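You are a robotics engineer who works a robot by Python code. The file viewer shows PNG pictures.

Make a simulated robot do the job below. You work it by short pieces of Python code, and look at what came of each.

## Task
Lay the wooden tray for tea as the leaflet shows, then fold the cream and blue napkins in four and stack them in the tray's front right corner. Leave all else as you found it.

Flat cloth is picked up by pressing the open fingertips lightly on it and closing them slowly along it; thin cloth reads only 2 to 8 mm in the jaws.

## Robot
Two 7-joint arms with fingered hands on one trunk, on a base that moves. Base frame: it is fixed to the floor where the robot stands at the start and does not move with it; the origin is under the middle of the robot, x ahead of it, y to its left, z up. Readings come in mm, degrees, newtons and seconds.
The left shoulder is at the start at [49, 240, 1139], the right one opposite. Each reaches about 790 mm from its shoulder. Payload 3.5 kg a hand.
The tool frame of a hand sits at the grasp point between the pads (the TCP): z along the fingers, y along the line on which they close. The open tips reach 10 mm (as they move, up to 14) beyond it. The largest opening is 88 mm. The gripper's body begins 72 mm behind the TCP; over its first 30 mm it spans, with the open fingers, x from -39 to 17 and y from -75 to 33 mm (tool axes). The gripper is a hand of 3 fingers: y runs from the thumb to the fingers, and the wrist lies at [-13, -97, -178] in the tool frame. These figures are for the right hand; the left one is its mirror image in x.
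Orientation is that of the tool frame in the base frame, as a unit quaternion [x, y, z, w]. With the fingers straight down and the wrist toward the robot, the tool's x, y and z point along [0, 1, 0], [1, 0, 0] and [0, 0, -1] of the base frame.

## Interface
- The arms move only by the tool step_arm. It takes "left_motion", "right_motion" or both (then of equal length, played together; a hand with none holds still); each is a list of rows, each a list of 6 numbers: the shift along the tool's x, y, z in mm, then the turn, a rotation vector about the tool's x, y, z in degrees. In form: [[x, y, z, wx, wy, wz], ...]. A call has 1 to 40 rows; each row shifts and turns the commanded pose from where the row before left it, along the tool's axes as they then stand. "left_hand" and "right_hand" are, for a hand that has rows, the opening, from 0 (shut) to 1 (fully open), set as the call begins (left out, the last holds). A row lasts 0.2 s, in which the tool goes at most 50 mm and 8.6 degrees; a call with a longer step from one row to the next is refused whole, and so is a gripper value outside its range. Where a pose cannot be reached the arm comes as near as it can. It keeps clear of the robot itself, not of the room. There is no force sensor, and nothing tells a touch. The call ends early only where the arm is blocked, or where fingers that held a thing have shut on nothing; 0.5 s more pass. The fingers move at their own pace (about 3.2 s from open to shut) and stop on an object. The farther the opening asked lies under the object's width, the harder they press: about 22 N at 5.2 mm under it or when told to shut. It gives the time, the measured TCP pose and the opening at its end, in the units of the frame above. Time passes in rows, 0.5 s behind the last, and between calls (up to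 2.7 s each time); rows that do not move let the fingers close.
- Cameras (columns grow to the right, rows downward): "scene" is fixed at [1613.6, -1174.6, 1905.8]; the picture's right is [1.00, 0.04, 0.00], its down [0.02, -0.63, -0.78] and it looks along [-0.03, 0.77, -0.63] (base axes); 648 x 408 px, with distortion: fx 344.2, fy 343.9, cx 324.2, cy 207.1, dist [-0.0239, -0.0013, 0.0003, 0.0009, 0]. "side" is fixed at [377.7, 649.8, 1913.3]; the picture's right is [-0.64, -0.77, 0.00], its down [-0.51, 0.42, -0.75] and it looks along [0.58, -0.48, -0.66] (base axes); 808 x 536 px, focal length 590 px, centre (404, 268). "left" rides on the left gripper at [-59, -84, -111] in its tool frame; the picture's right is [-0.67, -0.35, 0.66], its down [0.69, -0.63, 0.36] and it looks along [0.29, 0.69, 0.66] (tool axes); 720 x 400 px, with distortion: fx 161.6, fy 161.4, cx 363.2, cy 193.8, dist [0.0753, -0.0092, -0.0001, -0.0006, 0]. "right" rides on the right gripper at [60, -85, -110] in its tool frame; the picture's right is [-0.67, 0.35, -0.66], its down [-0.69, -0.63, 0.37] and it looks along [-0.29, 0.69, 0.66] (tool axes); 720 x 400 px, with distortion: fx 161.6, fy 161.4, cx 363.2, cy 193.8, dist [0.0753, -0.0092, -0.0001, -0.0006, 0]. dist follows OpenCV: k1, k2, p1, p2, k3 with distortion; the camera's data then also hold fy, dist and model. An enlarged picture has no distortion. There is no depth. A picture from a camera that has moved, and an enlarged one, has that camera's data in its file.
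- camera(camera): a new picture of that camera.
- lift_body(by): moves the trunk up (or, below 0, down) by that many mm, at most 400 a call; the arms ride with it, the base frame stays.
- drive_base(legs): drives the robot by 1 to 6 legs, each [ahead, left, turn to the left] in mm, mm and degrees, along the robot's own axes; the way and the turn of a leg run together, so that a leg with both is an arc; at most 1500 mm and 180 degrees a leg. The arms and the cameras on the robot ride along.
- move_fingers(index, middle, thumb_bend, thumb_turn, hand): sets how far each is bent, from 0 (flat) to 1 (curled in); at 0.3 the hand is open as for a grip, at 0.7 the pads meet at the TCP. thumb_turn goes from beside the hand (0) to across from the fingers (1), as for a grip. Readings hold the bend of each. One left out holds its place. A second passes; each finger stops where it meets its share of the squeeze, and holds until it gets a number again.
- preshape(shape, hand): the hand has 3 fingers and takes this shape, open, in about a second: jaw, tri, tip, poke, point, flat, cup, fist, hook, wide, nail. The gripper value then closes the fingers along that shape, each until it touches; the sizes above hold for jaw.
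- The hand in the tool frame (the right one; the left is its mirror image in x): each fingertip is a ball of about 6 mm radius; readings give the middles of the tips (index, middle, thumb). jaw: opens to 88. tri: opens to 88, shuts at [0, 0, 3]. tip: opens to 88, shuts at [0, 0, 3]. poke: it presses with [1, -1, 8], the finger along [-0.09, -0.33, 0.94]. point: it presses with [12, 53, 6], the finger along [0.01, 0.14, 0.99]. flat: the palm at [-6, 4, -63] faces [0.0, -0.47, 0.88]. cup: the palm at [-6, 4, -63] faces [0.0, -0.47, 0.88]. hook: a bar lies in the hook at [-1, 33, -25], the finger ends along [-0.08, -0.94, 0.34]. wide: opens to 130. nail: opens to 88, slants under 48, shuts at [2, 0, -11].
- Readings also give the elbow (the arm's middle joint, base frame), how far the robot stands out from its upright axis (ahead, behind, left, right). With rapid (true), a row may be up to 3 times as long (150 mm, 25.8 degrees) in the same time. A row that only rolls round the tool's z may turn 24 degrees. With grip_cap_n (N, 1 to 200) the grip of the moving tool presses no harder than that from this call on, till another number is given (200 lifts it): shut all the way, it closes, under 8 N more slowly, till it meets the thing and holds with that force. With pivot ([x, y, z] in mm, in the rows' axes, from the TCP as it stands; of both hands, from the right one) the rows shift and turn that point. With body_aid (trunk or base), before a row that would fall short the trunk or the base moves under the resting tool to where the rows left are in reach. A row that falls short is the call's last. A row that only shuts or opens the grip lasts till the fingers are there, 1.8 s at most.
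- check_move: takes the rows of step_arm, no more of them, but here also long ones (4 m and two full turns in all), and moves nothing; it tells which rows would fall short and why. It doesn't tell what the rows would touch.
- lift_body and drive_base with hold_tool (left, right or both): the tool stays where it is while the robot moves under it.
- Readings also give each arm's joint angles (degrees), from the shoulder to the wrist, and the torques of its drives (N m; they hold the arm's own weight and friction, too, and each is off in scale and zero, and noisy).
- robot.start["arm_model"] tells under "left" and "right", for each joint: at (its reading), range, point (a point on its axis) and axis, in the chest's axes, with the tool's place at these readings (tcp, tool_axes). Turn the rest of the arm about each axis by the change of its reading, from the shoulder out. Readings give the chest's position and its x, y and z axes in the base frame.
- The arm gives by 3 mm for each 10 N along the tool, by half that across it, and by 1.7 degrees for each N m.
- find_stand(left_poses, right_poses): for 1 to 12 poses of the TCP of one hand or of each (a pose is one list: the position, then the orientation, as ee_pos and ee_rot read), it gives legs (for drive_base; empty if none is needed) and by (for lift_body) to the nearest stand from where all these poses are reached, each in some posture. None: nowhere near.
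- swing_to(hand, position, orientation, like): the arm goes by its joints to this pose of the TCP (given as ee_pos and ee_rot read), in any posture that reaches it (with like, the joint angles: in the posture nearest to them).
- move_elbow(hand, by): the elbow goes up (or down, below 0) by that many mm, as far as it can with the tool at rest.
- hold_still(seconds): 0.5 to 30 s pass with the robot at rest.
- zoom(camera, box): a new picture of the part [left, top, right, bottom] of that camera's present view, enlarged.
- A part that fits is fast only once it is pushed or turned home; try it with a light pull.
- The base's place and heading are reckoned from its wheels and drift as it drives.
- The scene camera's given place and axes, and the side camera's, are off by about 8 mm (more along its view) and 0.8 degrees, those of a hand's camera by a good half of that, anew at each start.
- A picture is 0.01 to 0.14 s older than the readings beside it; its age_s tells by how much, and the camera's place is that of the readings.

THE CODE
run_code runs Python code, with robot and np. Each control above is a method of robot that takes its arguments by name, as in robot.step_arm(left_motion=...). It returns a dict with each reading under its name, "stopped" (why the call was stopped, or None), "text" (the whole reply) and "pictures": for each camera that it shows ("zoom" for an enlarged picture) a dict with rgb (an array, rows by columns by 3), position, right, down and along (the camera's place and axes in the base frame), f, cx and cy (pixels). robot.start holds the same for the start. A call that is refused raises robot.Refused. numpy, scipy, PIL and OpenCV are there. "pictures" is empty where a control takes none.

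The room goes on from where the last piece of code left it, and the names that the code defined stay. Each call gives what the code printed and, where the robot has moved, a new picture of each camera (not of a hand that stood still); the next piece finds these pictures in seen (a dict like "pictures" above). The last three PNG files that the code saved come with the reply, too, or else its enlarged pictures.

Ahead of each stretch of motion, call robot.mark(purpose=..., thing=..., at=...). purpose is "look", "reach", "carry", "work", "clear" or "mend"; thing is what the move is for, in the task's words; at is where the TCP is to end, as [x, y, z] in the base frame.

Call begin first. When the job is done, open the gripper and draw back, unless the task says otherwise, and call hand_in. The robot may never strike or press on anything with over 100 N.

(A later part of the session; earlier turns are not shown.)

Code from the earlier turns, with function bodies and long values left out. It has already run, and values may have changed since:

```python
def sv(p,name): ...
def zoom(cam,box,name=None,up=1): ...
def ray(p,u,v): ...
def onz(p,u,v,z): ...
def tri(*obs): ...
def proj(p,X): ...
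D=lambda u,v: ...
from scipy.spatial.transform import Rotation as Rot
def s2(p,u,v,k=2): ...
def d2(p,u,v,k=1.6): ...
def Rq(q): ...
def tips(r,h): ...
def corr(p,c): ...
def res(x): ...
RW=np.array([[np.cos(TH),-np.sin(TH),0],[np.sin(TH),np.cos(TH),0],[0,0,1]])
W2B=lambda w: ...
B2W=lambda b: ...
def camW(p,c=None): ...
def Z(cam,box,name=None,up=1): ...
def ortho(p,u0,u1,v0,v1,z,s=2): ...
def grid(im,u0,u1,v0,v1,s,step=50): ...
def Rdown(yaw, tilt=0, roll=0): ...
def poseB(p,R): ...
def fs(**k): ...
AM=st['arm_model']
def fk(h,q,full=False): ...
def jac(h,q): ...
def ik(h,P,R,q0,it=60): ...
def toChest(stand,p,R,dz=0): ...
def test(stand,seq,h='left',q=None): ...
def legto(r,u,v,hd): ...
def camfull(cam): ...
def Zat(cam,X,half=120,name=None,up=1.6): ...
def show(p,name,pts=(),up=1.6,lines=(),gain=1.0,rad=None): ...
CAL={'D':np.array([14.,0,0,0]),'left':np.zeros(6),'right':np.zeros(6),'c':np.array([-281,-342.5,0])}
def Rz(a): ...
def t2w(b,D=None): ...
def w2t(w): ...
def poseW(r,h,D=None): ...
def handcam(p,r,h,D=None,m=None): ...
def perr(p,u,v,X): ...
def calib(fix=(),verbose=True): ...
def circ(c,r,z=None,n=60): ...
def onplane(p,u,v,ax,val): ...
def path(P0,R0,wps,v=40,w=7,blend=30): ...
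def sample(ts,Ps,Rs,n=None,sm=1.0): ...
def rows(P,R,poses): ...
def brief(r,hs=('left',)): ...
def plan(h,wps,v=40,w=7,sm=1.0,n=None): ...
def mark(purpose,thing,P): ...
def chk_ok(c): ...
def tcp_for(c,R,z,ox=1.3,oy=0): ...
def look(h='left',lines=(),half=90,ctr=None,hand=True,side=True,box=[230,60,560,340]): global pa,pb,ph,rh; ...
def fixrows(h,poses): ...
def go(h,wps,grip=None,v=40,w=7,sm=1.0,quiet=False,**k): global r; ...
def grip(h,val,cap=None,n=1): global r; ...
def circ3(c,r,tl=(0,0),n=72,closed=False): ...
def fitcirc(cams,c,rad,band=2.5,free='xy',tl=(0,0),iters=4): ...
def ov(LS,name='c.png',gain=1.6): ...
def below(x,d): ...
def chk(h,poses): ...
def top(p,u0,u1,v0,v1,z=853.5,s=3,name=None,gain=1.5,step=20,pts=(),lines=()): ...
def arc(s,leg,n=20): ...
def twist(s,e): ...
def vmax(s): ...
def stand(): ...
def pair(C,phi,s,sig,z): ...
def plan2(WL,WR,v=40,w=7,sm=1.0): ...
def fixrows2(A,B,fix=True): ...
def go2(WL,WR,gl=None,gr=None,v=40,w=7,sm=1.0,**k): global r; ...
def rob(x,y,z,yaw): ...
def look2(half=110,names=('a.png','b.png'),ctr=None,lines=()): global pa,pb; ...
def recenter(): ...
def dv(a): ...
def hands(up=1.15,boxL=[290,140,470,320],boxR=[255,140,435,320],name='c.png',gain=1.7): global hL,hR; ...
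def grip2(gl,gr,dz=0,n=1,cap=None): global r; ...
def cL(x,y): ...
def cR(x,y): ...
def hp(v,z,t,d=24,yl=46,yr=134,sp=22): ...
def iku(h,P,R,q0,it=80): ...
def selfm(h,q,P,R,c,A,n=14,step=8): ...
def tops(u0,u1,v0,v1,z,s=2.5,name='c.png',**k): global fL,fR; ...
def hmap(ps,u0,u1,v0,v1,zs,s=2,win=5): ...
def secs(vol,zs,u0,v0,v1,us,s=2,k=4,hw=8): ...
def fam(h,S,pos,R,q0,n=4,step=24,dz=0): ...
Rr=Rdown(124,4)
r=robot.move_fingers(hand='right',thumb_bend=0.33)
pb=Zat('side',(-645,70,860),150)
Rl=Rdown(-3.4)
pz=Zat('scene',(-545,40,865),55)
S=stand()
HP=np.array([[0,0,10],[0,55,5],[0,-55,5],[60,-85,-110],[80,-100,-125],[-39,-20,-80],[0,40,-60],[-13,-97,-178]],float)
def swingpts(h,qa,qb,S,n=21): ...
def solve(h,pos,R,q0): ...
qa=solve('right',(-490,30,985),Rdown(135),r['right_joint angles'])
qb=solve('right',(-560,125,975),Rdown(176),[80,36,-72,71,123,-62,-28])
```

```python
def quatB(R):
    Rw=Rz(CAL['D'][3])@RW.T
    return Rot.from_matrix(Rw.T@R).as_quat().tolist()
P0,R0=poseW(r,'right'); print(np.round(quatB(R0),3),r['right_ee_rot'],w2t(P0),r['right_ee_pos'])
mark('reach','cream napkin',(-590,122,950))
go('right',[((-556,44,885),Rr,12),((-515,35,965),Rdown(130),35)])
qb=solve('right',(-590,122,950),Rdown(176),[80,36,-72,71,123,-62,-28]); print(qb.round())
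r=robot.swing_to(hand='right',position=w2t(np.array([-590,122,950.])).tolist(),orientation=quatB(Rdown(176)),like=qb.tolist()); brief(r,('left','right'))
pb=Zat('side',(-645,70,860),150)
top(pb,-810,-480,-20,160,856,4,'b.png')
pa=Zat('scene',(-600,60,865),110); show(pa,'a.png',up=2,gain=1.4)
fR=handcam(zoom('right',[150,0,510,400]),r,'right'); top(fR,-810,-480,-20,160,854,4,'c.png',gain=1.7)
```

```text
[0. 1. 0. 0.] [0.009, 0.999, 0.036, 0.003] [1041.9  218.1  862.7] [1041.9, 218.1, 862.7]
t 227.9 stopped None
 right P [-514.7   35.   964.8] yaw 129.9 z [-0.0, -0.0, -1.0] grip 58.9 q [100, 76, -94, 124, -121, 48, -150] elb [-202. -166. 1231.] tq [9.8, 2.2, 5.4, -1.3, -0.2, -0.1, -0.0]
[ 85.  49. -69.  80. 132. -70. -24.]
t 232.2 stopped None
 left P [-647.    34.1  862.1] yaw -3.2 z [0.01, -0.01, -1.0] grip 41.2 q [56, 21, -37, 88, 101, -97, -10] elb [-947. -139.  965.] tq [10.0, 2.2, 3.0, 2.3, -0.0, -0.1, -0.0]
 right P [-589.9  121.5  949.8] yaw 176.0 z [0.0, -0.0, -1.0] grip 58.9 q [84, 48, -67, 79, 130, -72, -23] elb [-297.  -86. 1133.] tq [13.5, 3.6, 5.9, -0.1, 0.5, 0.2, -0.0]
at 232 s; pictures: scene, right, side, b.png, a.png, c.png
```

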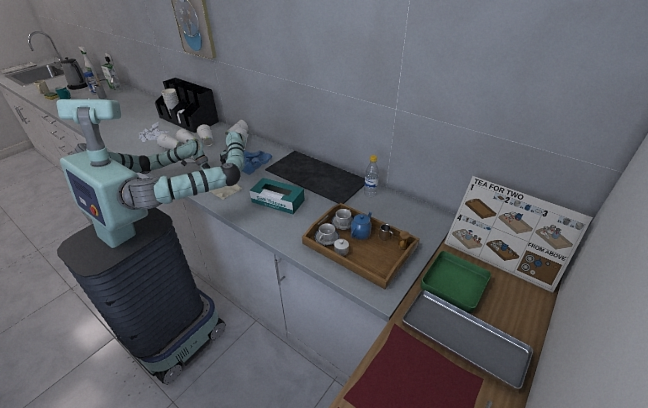

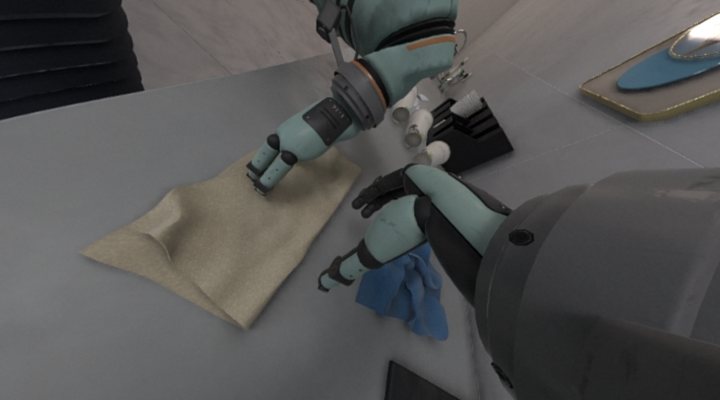

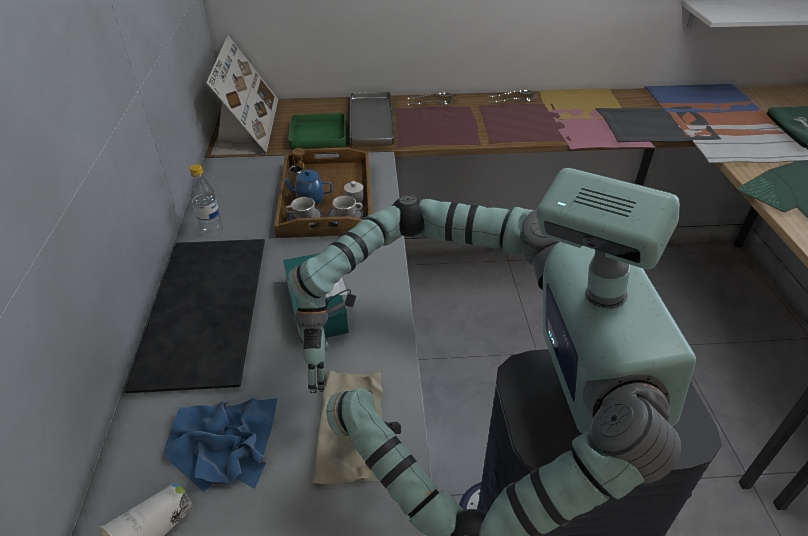

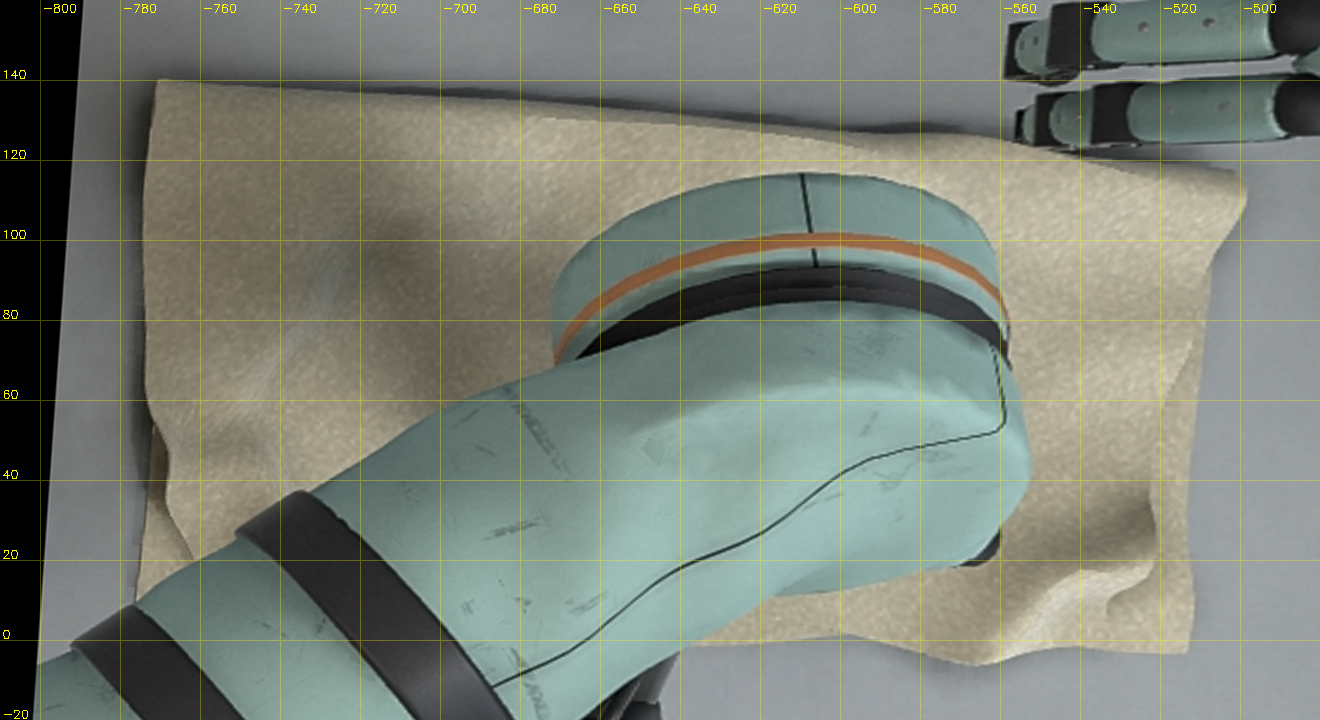

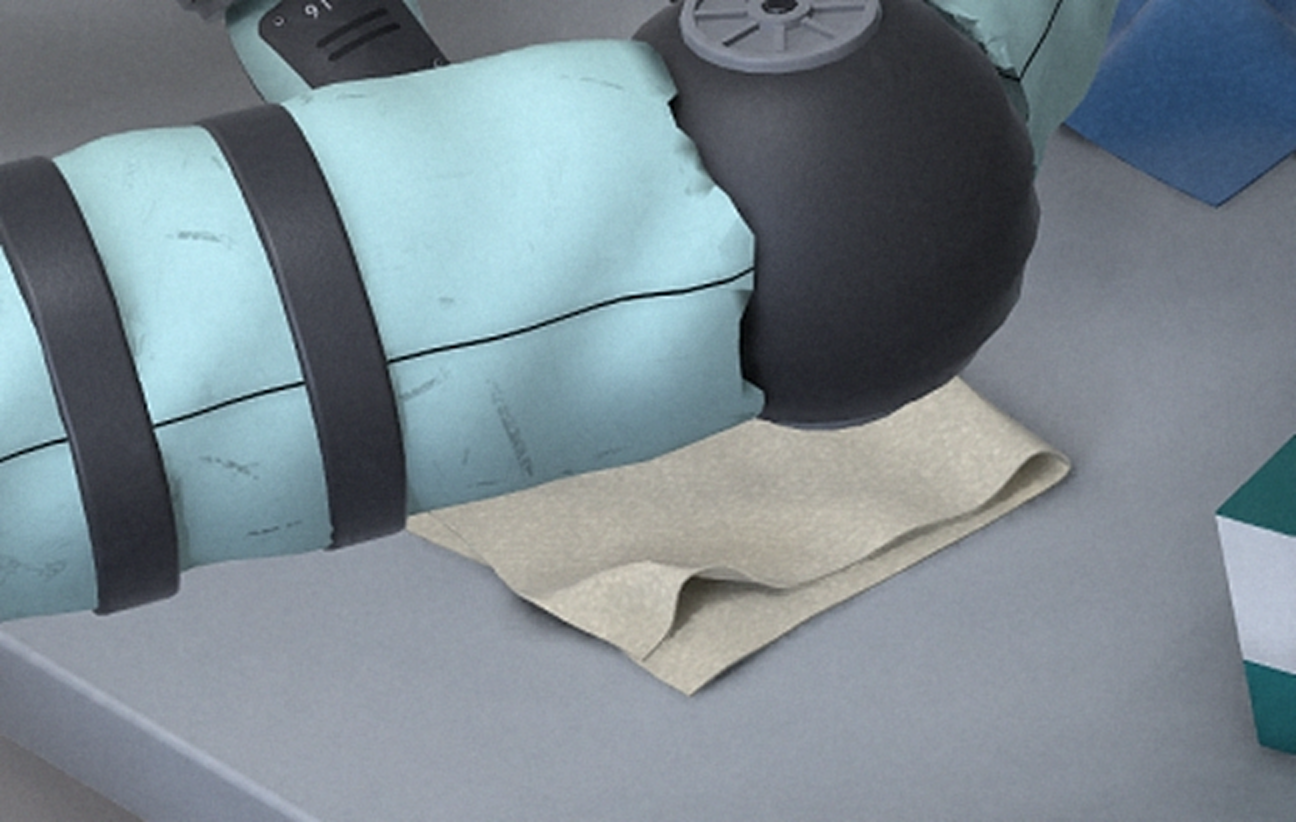

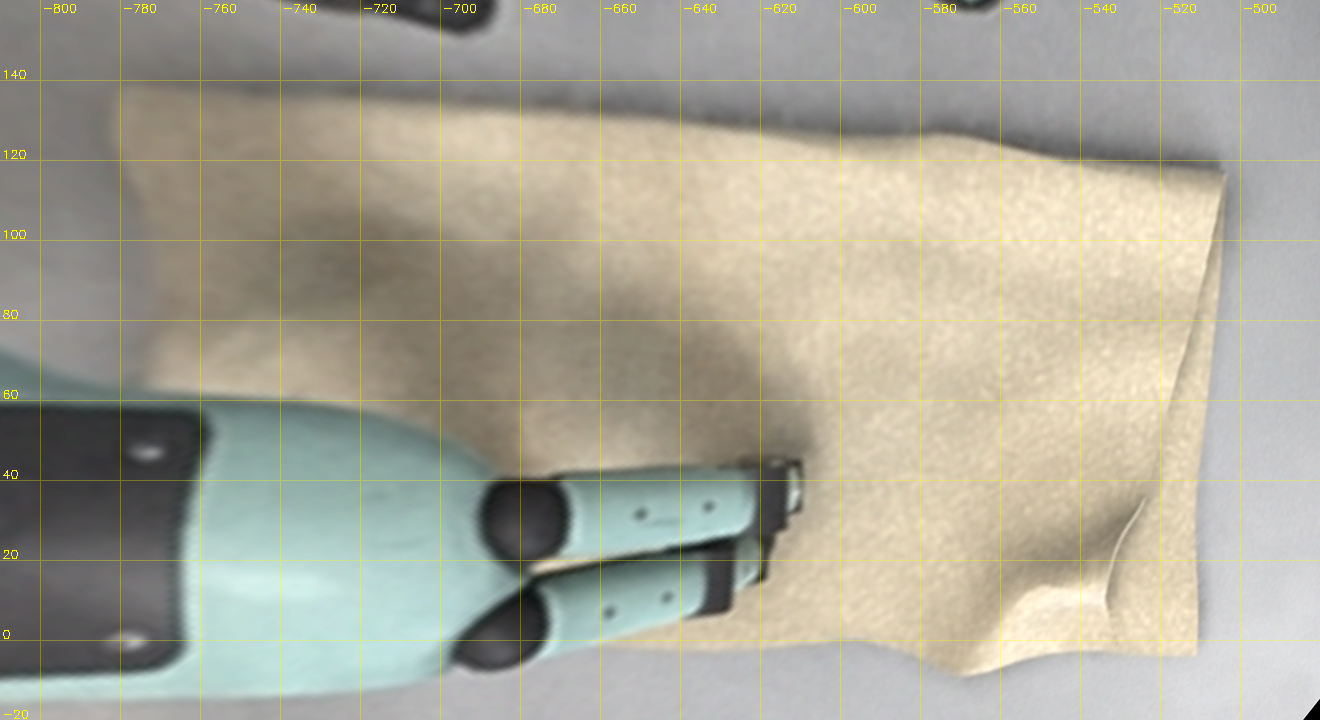

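```python
mark('reach','cream napkin',(-640.5,111,861.5))
Rr=Rdown(176.4,1.5)
go('right',[((-636,112,900),Rr,22),((-640.5,111,878),Rr,11),((-640.5,111,861.5),Rr,6)],grip=40/88)
print(t2w(tips(r,'right')),t2w(tips(r,'left')))
mark('work','cream napkin',(-644,72,861))
grip2(0,0,dz=1.2,n=9,cap=7)
look2(half=150,ctr=(-645,70,870))
hands(boxL=[290,120,490,320],boxR=[235,120,435,320])
```

```text
t 234.5 stopped None
 right P [-640.8  111.8  862.8] yaw 176.4 z [-0.03, 0.0, -1.0] grip 39.4 q [77, 38, -68, 74, 120, -62, -27] elb [-332.  -81. 1078.] tq [12.5, 2.9, 4.5, 0.4, -0.0, 0.2, -0.0]
[[-667.7  108.1  860.5]
 [-665.6  122.   860.6]
 [-614.   110.5  859.7]] [[-621.2   27.   857.5]
 [-619.6   41.3  860.2]
 [-674.3   35.7  858.5]]
t 236.9 stopped None
 left P [-647.7   34.   862.4] yaw -3.2 z [0.0, -0.01, -1.0] grip 0.0 q [56, 21, -37, 88, 101, -97, -10] elb [-946. -139.  965.] tq [9.0, 1.9, 1.8, 1.6, -0.0, -0.3, -0.0]
 right P [-641.5  111.2  862.6] yaw 176.4 z [-0.02, 0.0, -1.0] grip 0.0 q [77, 38, -68, 74, 120, -62, -27] elb [-333.  -82. 1078.] tq [11.3, 3.9, 4.2, 0.5, -0.4, 0.1, -0.1]
[[-5.9, 1.1, 3.1], [8.8, 1.6, 4.1], [0.7, -11.2, 2.8]] [[5.4, 0.7, 3.1], [-9.0, 0.9, 2.3], [0.5, -12.7, 3.1]]
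at 237 s; pictures: scene, right, left, side, a.png, b.png, c.png
```

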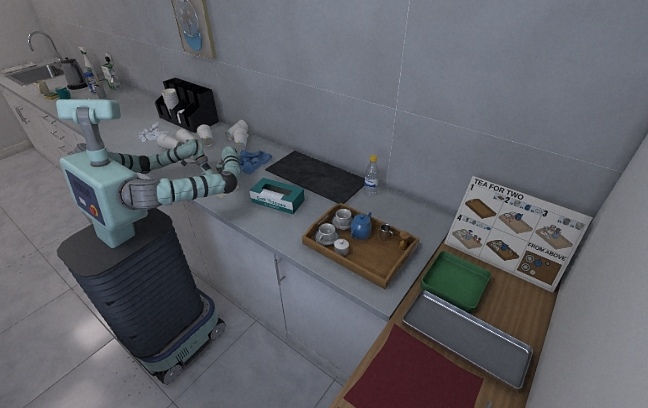

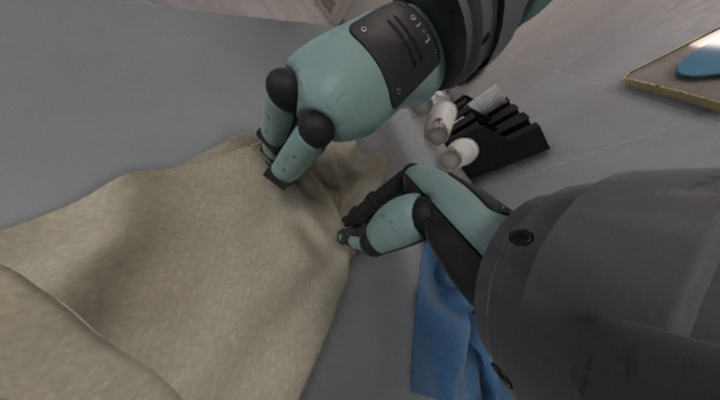

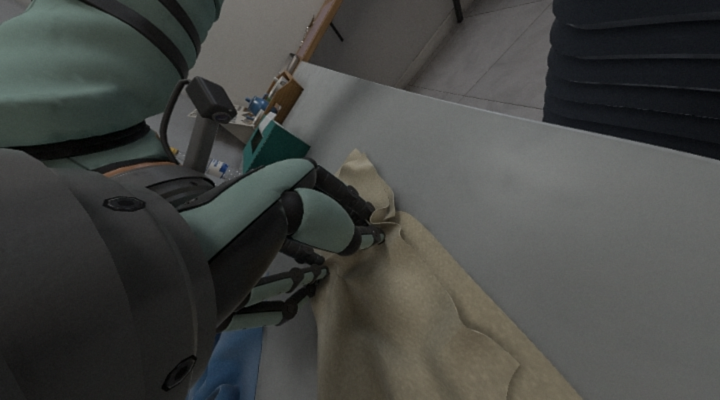

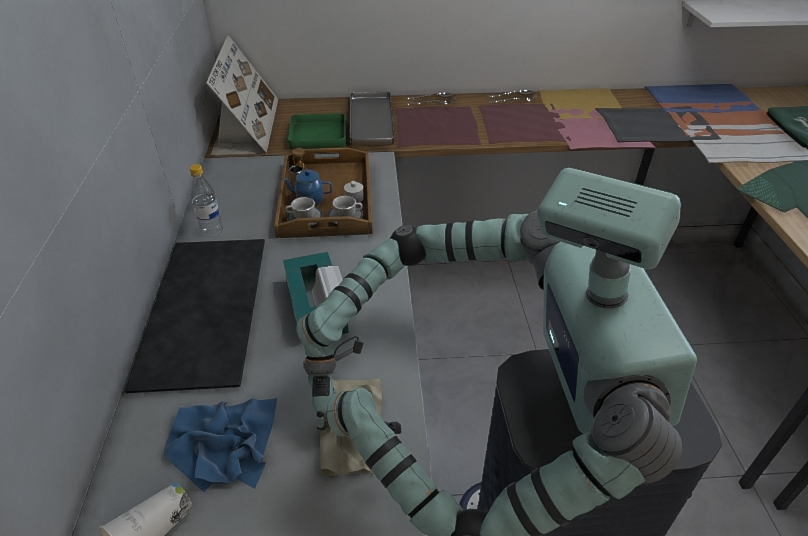

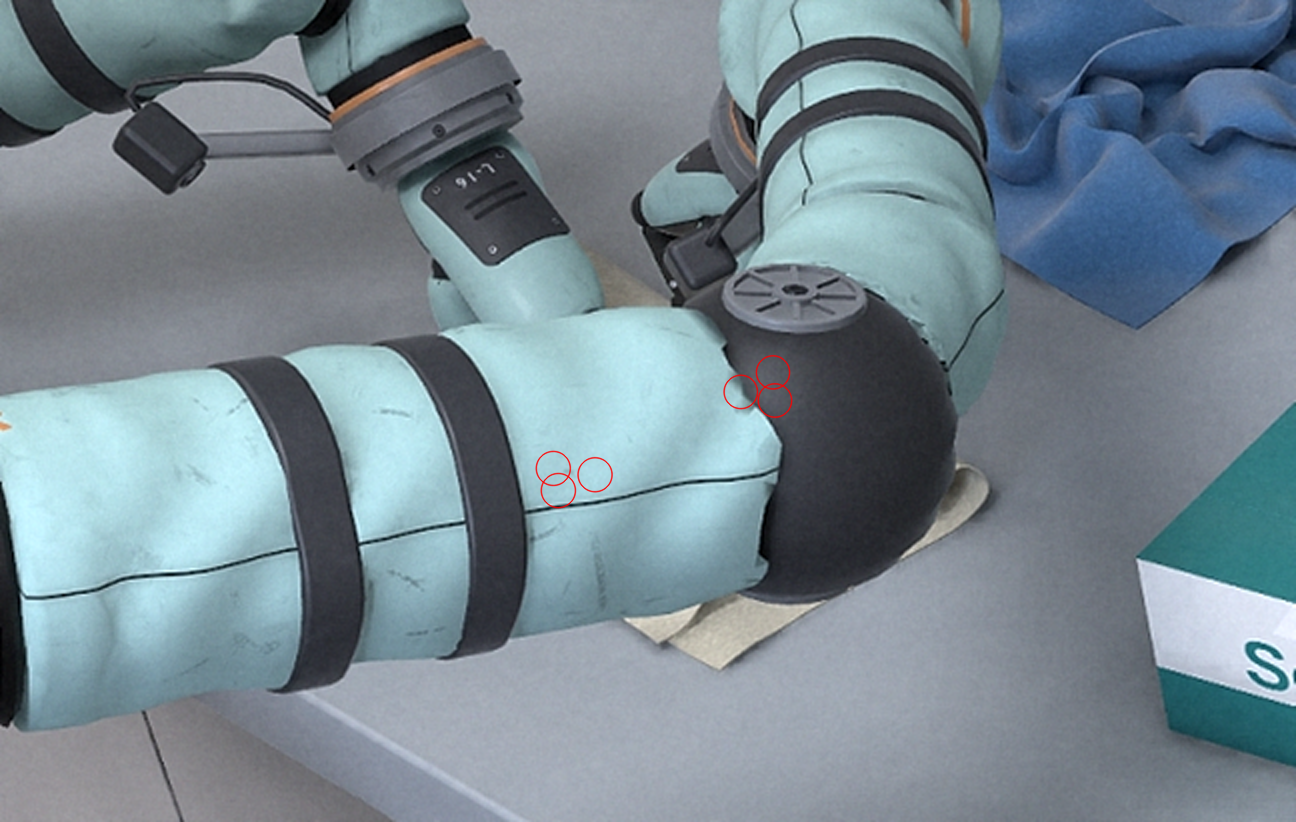

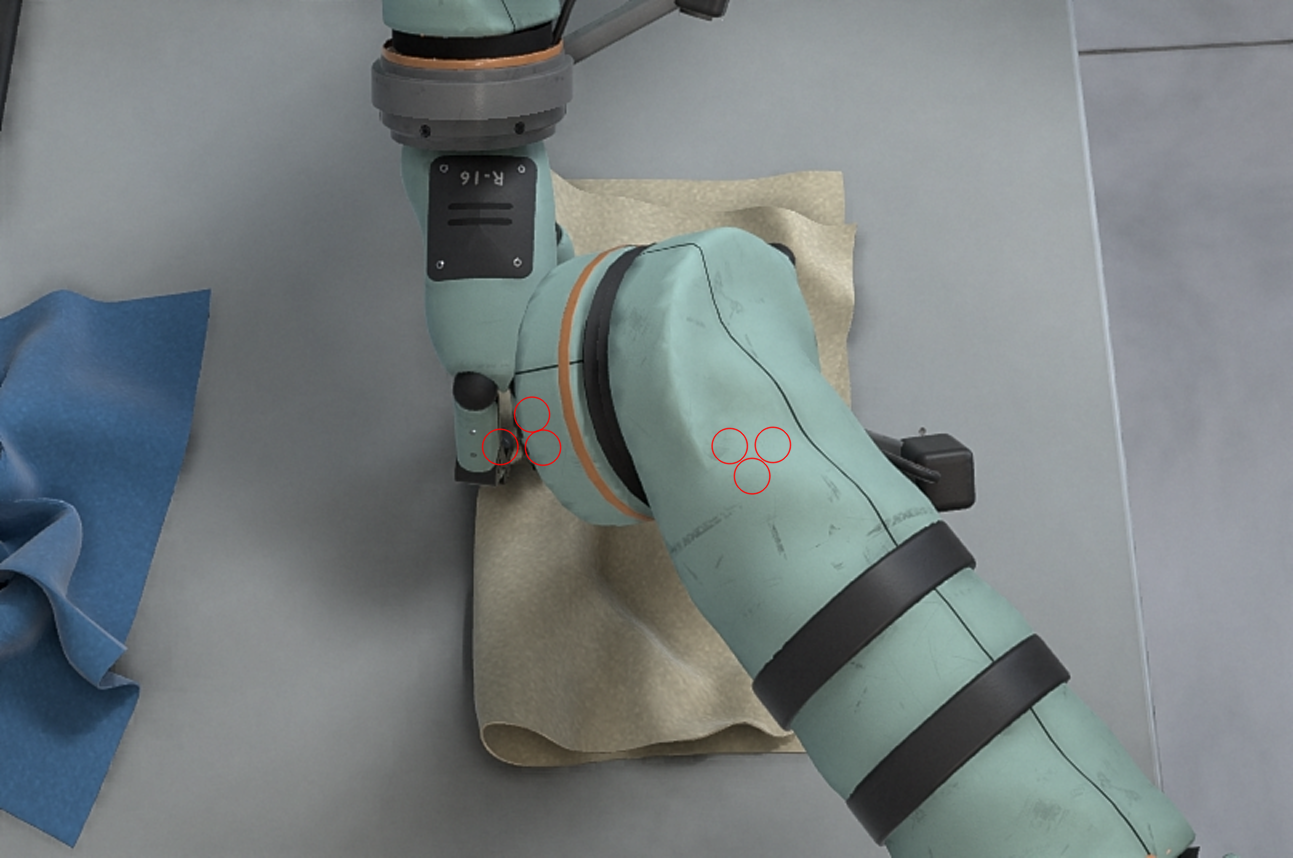

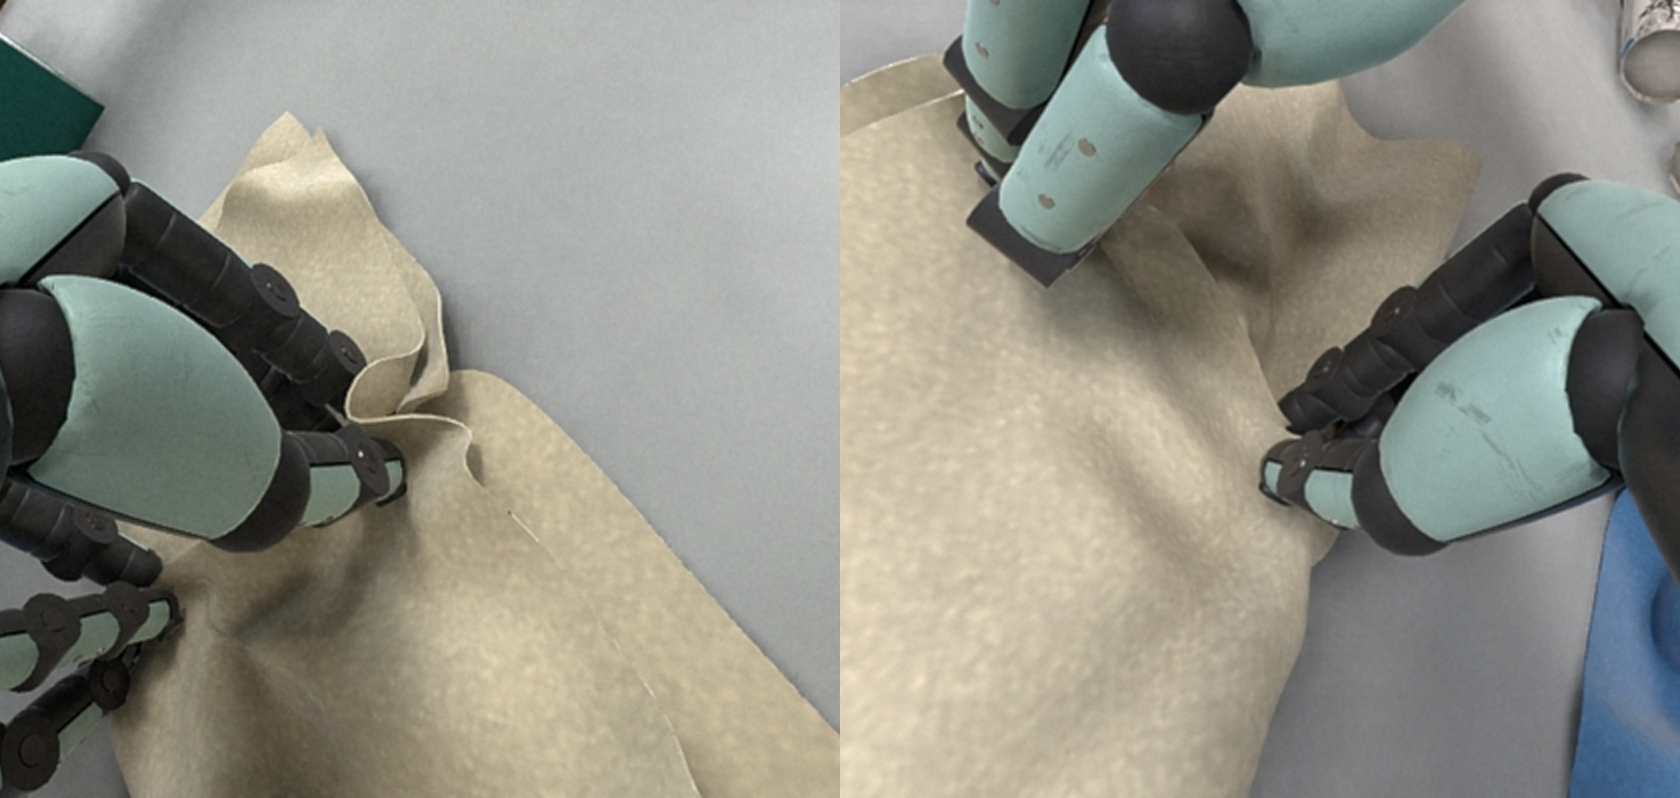

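```python
hands(boxL=[275,235,355,315],boxR=[310,195,390,275],gain=2.2)
```

```text
at 237 s; pictures: c.png
```

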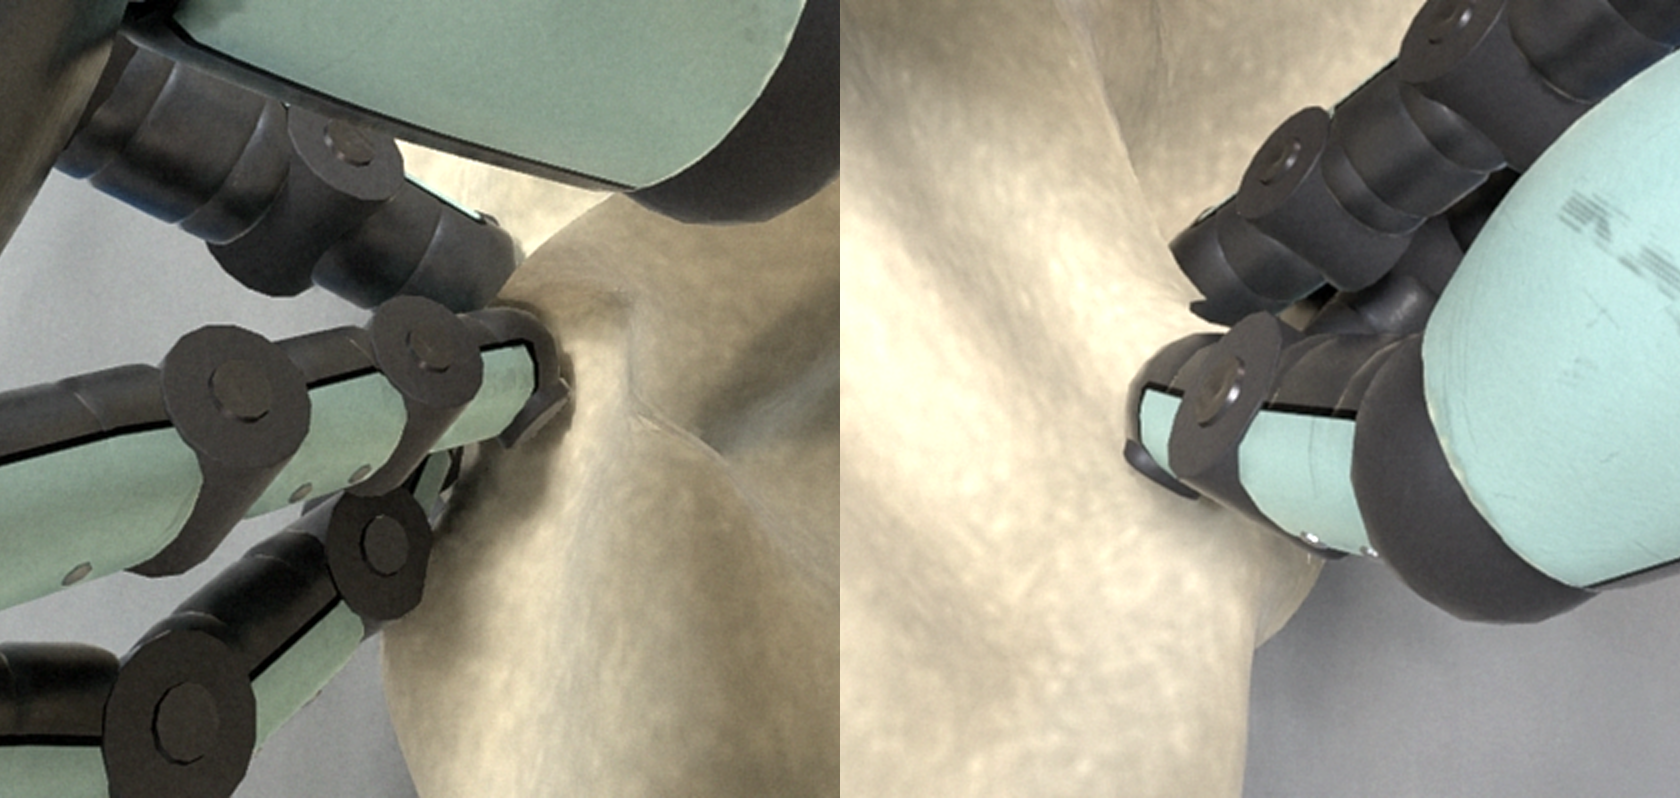

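```python
mark('work','cream napkin',(-647.5,34,900))
go2([((-647.5,34,876),Rl,8),((-647.5,34,900),Rl,12)],[((-641.5,111,876),Rr,8),((-641.5,111,900),Rr,12)],sm=0.7)
print(r['left_fingertips'],r['right_fingertips'])
look2(half=150,ctr=(-645,70,880))
hands(boxL=[270,130,470,330],boxR=[235,110,435,310])
```

```text
t 238.8 stopped None
 left P [-648.4   34.7  901. ] yaw -3.2 z [-0.0, 0.0, -1.0] grip 0.0 q [60, 24, -37, 91, 105, -100, -4] elb [-953. -125.  987.] tq [11.6, 2.3, 3.8, 2.6, 0.2, 0.1, 0.0]
 right P [-641.4  110.6  900. ] yaw 176.4 z [-0.03, -0.0, -1.0] grip 0.0 q [80, 40, -67, 77, 122, -65, -24] elb [-326.  -80. 1097.] tq [13.4, 4.0, 6.1, 0.9, 0.3, 0.2, 0.0]
[[-5.7, 1.3, 2.8], [8.8, 1.6, 4.1], [-0.2, -9.3, 2.4]] [[5.4, 0.7, 3.1], [-9.9, 0.5, 2.7], [0.7, -11.0, 3.5]]
at 239 s; pictures: scene, right, left, side, a.png, b.png, c.png
```

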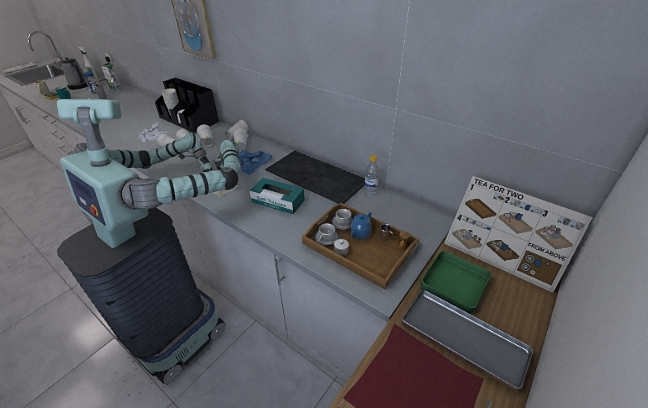

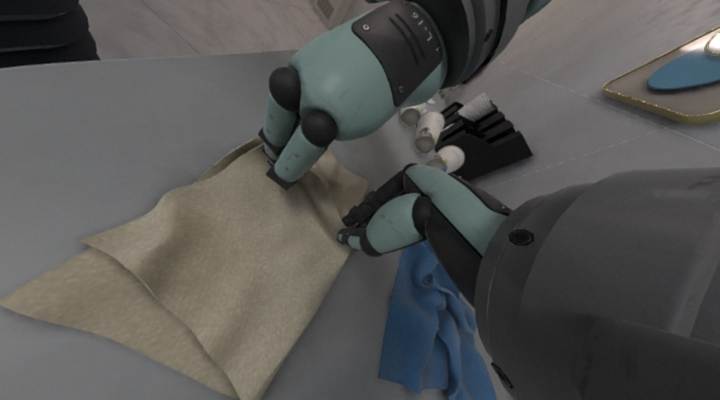

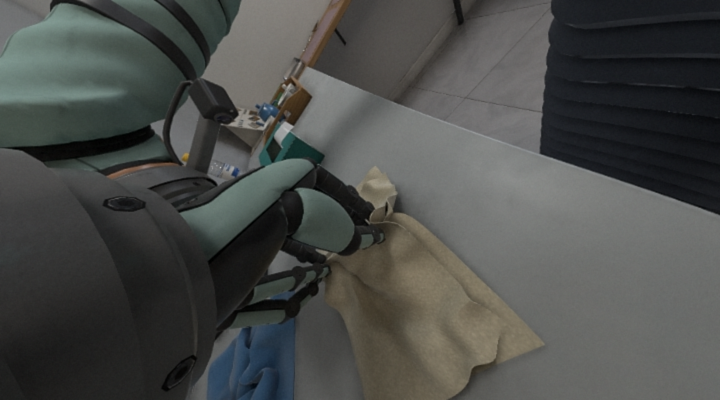

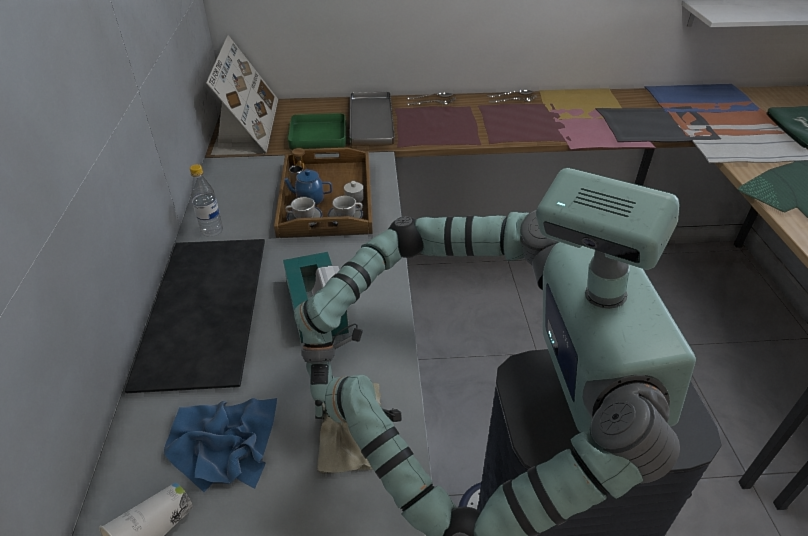

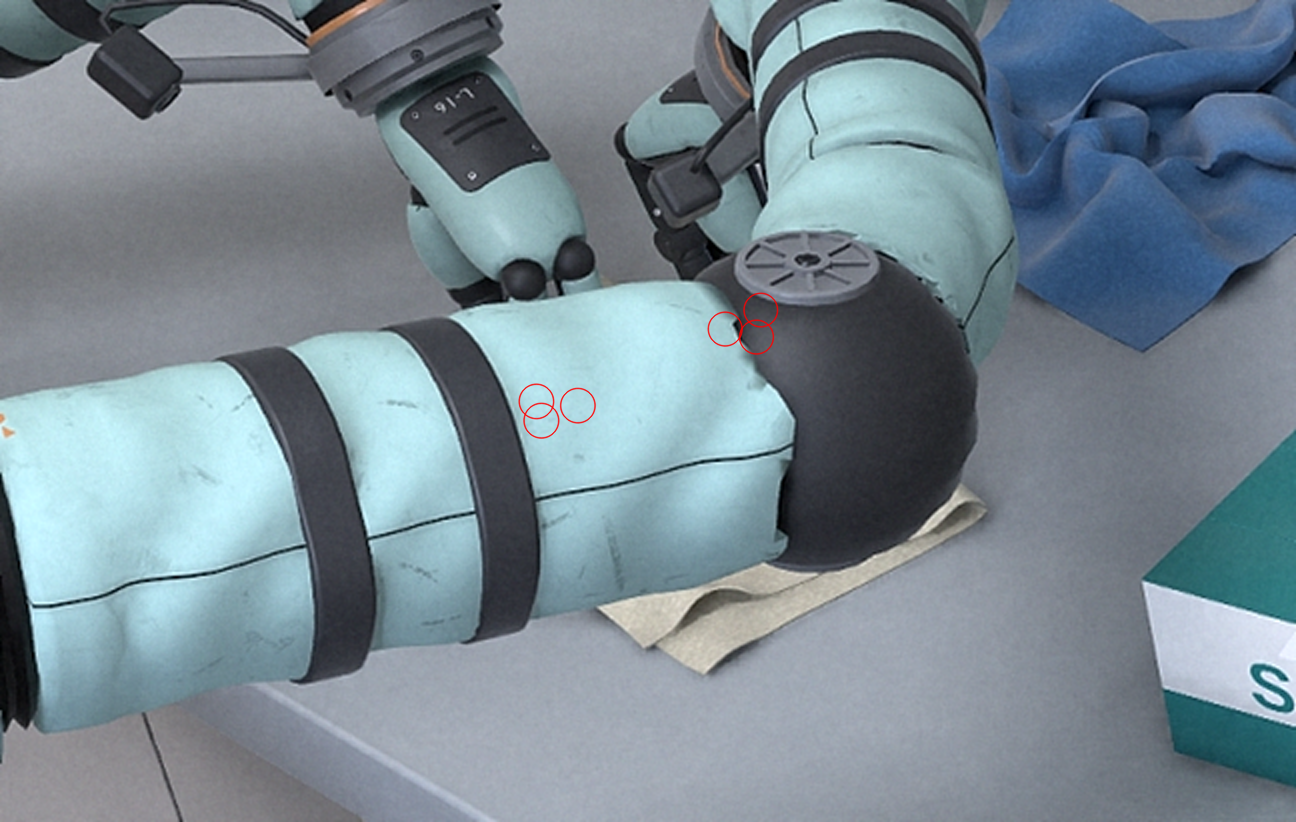

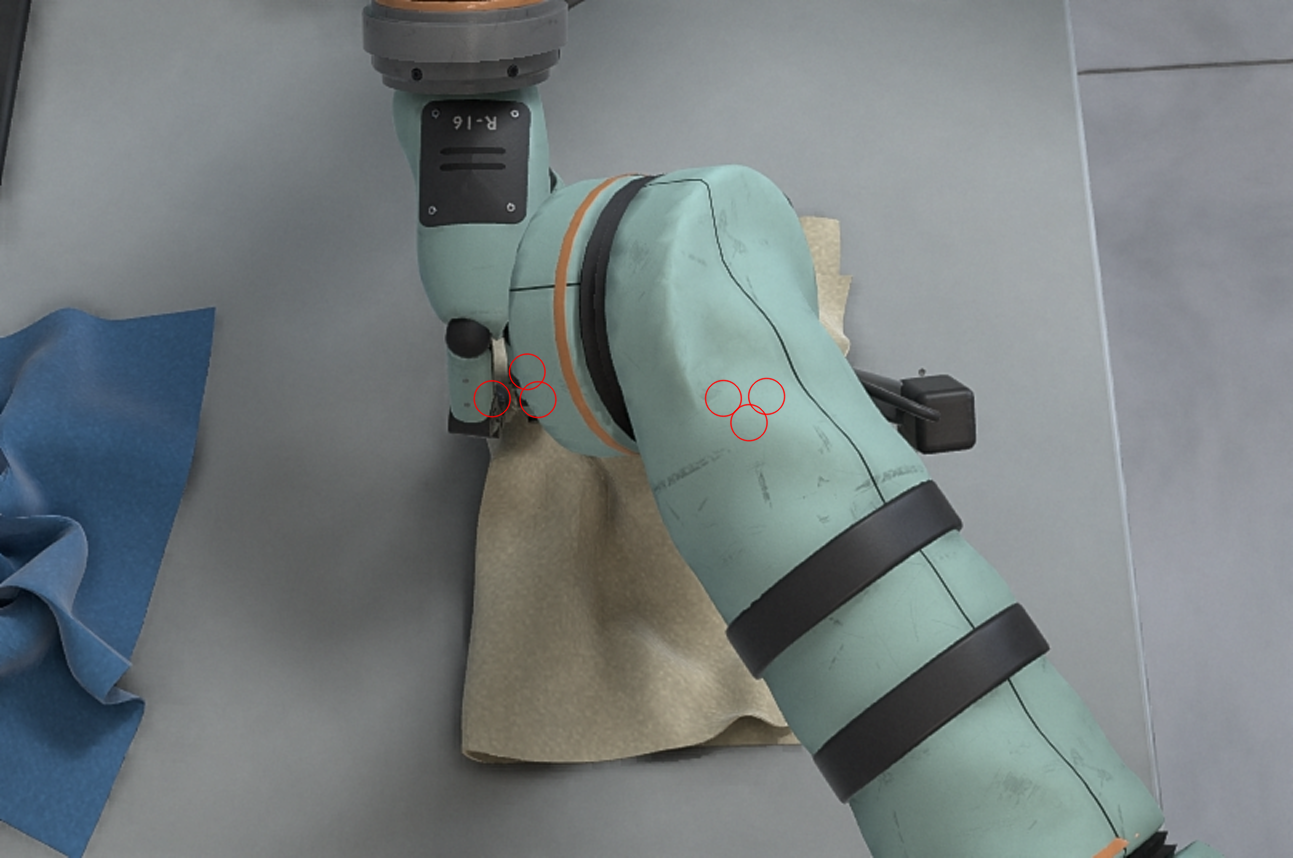

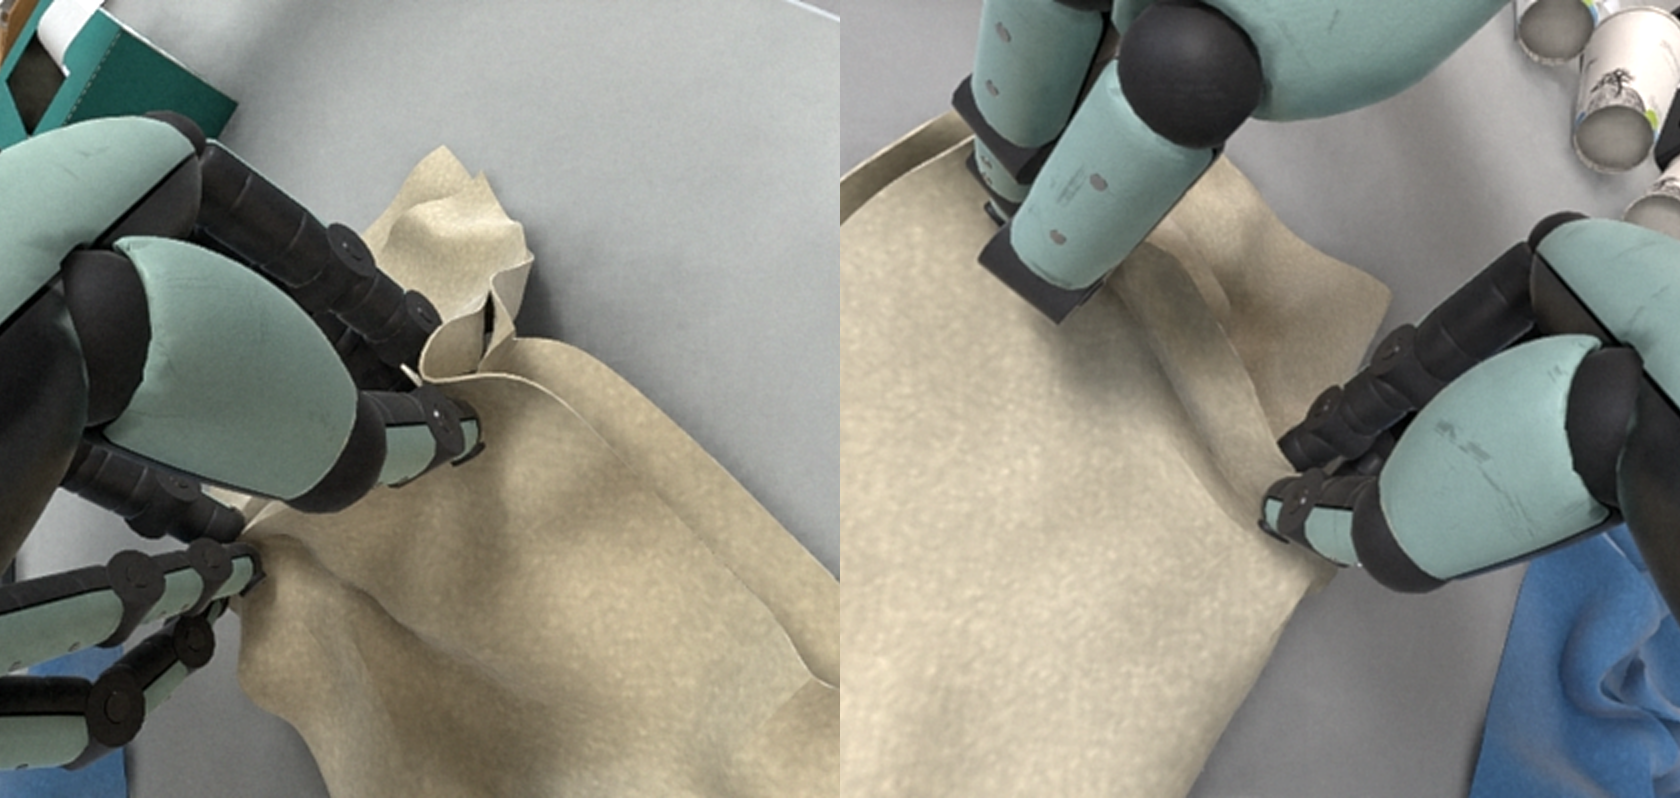

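```python
def track(h,S,seq,q,dz=0):
    rg=np.array(AM[h]['range']); pp=None
    for p,R in seq:
        for t in ([1] if pp is None else np.linspace(0,1,6)[1:]):
            a=np.array(p,float) if pp is None else pp+(np.array(p,float)-pp)*t
            P,Rc,c,A=toChest(S,a,R,dz); q,e,pts=iku(h,P,Rc,q)
        pp=np.array(p,float); print(' ',h,p,q.round(),'elb',(c+A@pts[3][0]).round(),'margin',np.minimum(q-rg[:,0],rg[:,1]-q).min().round(),round(e))
for S2 in [(200,-441,90),(200,-400,88)]:
  for dz in (0,100):
    print(S2,dz)
    track('left',S2,[((200,34,900+dz),Rdown(0)),((200,40,1110),Rdown(0)),((390,47,1030),Rdown(0)),((263,47,885),Rdown(0))],r['left_joint angles'],dz)
    track('right',S2,[((200,111,900+dz),Rdown(180)),((200,117,1110),Rdown(180)),((390,124,1030),Rdown(180)),((263,124,885),Rdown(180))],r['right_joint angles'],dz)
```

```text
(200, -441, 90) 0
  left (200, 34, 900) [ 58.  26. -36.  95. 103. -98.  -0.] elb [-110. -119.  979.] margin 49.0 0
  left (200, 40, 1110) [  85.   33.  -34.   89.  130. -110.   17.] elb [-103.  -66. 1127.] margin 34.0 0
  left (390, 47, 1030) [ 91.   2. -40.  60. 104. -95.   5.] elb [  61.  -78. 1108.] margin 25.0 0
  left (263, 47, 885) [ 64.  18. -42.  83.  97. -91.  -3.] elb [ -58. -104.  989.] margin 41.0 0
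  right (200, 111, 900) [ 82.  35. -68.  72. 125. -69. -26.] elb [ 506.  -73. 1096.] margin 39.0 0
  right (200, 117, 1110) [103.  39. -64.  66. 145. -90. -13.] elb [ 490.  -70. 1214.] margin 19.0 0
  right (390, 124, 1030) [ 85.  60. -60.  74. 149. -95. -30.] elb [ 612. -118. 1164.] margin 15.0 0
  right (263, 124, 885) [ 77.  41. -65.  71. 128. -73. -33.] elb [ 540.  -86. 1085.] margin 36.0 0
(200, -441, 90) 100
  left (200, 34, 1000) [ 58.  26. -36.  95. 103. -98.  -0.] elb [-110. -119. 1079.] margin 49.0 0
  left (200, 40, 1110) [  72.   30.  -35.   94.  117. -105.   10.] elb [-110.  -84. 1152.] margin 47.0 0
  left (390, 47, 1030) [ 79.  -1. -41.  60.  93. -88.  -3.] elb [  59.  -95. 1144.] margin 22.0 0
  left (263, 47, 885) [ 55.  12. -42.  73.  88. -82. -18.] elb [ -44. -135. 1045.] margin 35.0 0
  right (200, 111, 1000) [ 82.  35. -68.  72. 125. -69. -26.] elb [ 506.  -73. 1196.] margin 39.0 0
  right (200, 117, 1110) [ 93.  38. -66.  72. 135. -79. -19.] elb [ 504.  -67. 1258.] margin 29.0 0
  right (390, 124, 1030) [ 75.  57. -60.  74. 141. -84. -40.] elb [ 613. -122. 1214.] margin 23.0 0
  right (263, 124, 885) [ 69.  33. -66.  60. 123. -67. -45.] elb [ 516.  -95. 1132.] margin 41.0 0
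(200, -400, 88) 0
  left (200, 34, 900) [ 53.  30. -37. 107. 101. -98.   8.] elb [-128.  -85.  968.] margin 37.0 0
  left (200, 40, 1110) [  83.   39.  -34.  102.  130. -108.   25.] elb [-120.  -23. 1123.] margin 34.0 0
  left (390, 47, 1030) [ 87.   7. -42.  76. 103. -96.  17.] elb [  45.  -26. 1091.] margin 30.0 0
  left (263, 47, 885) [ 59.  22. -43.  96.  95. -91.   6.] elb [-77. -66. 976.] margin 45.0 0
  right (200, 111, 900) [ 82.  37. -70.  83. 120. -66. -20.] elb [ 529.  -45. 1098.] margin 44.0 0
  right (200, 117, 1110) [103.  42. -65.  77. 143. -85.  -9.] elb [ 515.  -44. 1218.] margin 21.0 0
  right (390, 124, 1030) [ 84.  64. -60.  85. 148. -90. -28.] elb [ 637. -105. 1167.] margin 16.0 0
  right (263, 124, 885) [ 76.  43. -66.  83. 124. -69. -28.] elb [ 565.  -63. 1086.] margin 40.0 0
(200, -400, 88) 100
  left (200, 34, 1000) [ 53.  30. -37. 107. 101. -98.   8.] elb [-128.  -85. 1068.] margin 37.0 0
  left (200, 40, 1110) [  68.   35.  -35.  107.  117. -103.   19.] elb [-127.  -43. 1145.] margin 37.0 0
  left (390, 47, 1030) [ 74.   3. -44.  76.  91. -91.   9.] elb [  42.  -49. 1121.] margin 26.0 0
  left (263, 47, 885) [ 49.  18. -45.  87.  84. -83.  -9.] elb [ -68. -104. 1028.] margin 41.0 0
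  right (200, 111, 1000) [ 82.  37. -70.  83. 120. -66. -20.] elb [ 529.  -45. 1198.] margin 44.0 0
  right (200, 117, 1110) [ 93.  41. -67.  83. 132. -75. -13.] elb [ 527.  -40. 1261.] margin 32.0 0
  right (390, 124, 1030) [ 74.  61. -61.  85. 138. -80. -36.] elb [ 639. -107. 1217.] margin 26.0 0
  right (263, 124, 885) [ 68.  36. -68.  73. 118. -63. -39.] elb [ 545.  -72. 1130.] margin 46.0 0
at 239 s; pictures: none, as the robot has not moved
```

```python
mark('work','cream napkin',(-645,40,1010))
Rl=Rdown(0); Rr=Rdown(180)
go2([((-645,40,1010),Rl,22)],[((-645,117,1010),Rr,22)])
print(r['left_fingertips'],r['right_fingertips'])
look2(half=150,ctr=(-645,70,950))
hands(boxL=[270,130,470,330],boxR=[235,110,435,310])
```

```text
t 240.8 stopped None
 left P [-645.2   39.8 1010.6] yaw -0.1 z [0.0, -0.0, -1.0] grip 0.0 q [73, 28, -35, 92, 116, -105, 9] elb [-954.  -93. 1057.] tq [11.7, 3.2, 4.2, 2.1, 0.2, 0.2, 0.1]
 right P [-644.9  117.7 1009.9] yaw -179.9 z [0.0, 0.0, -1.0] grip 0.0 q [92, 41, -66, 74, 134, -79, -19] elb [-339.  -69. 1162.] tq [13.1, 4.3, 5.7, 0.1, 0.2, 0.4, 0.0]
[[-5.7, 1.3, 2.8], [8.8, 1.6, 4.1], [-0.2, -9.3, 2.4]] [[5.4, 0.7, 3.1], [-9.9, 0.5, 2.7], [0.7, -11.0, 3.5]]
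at 242 s; pictures: scene, right, left, side, a.png, b.png, c.png
```

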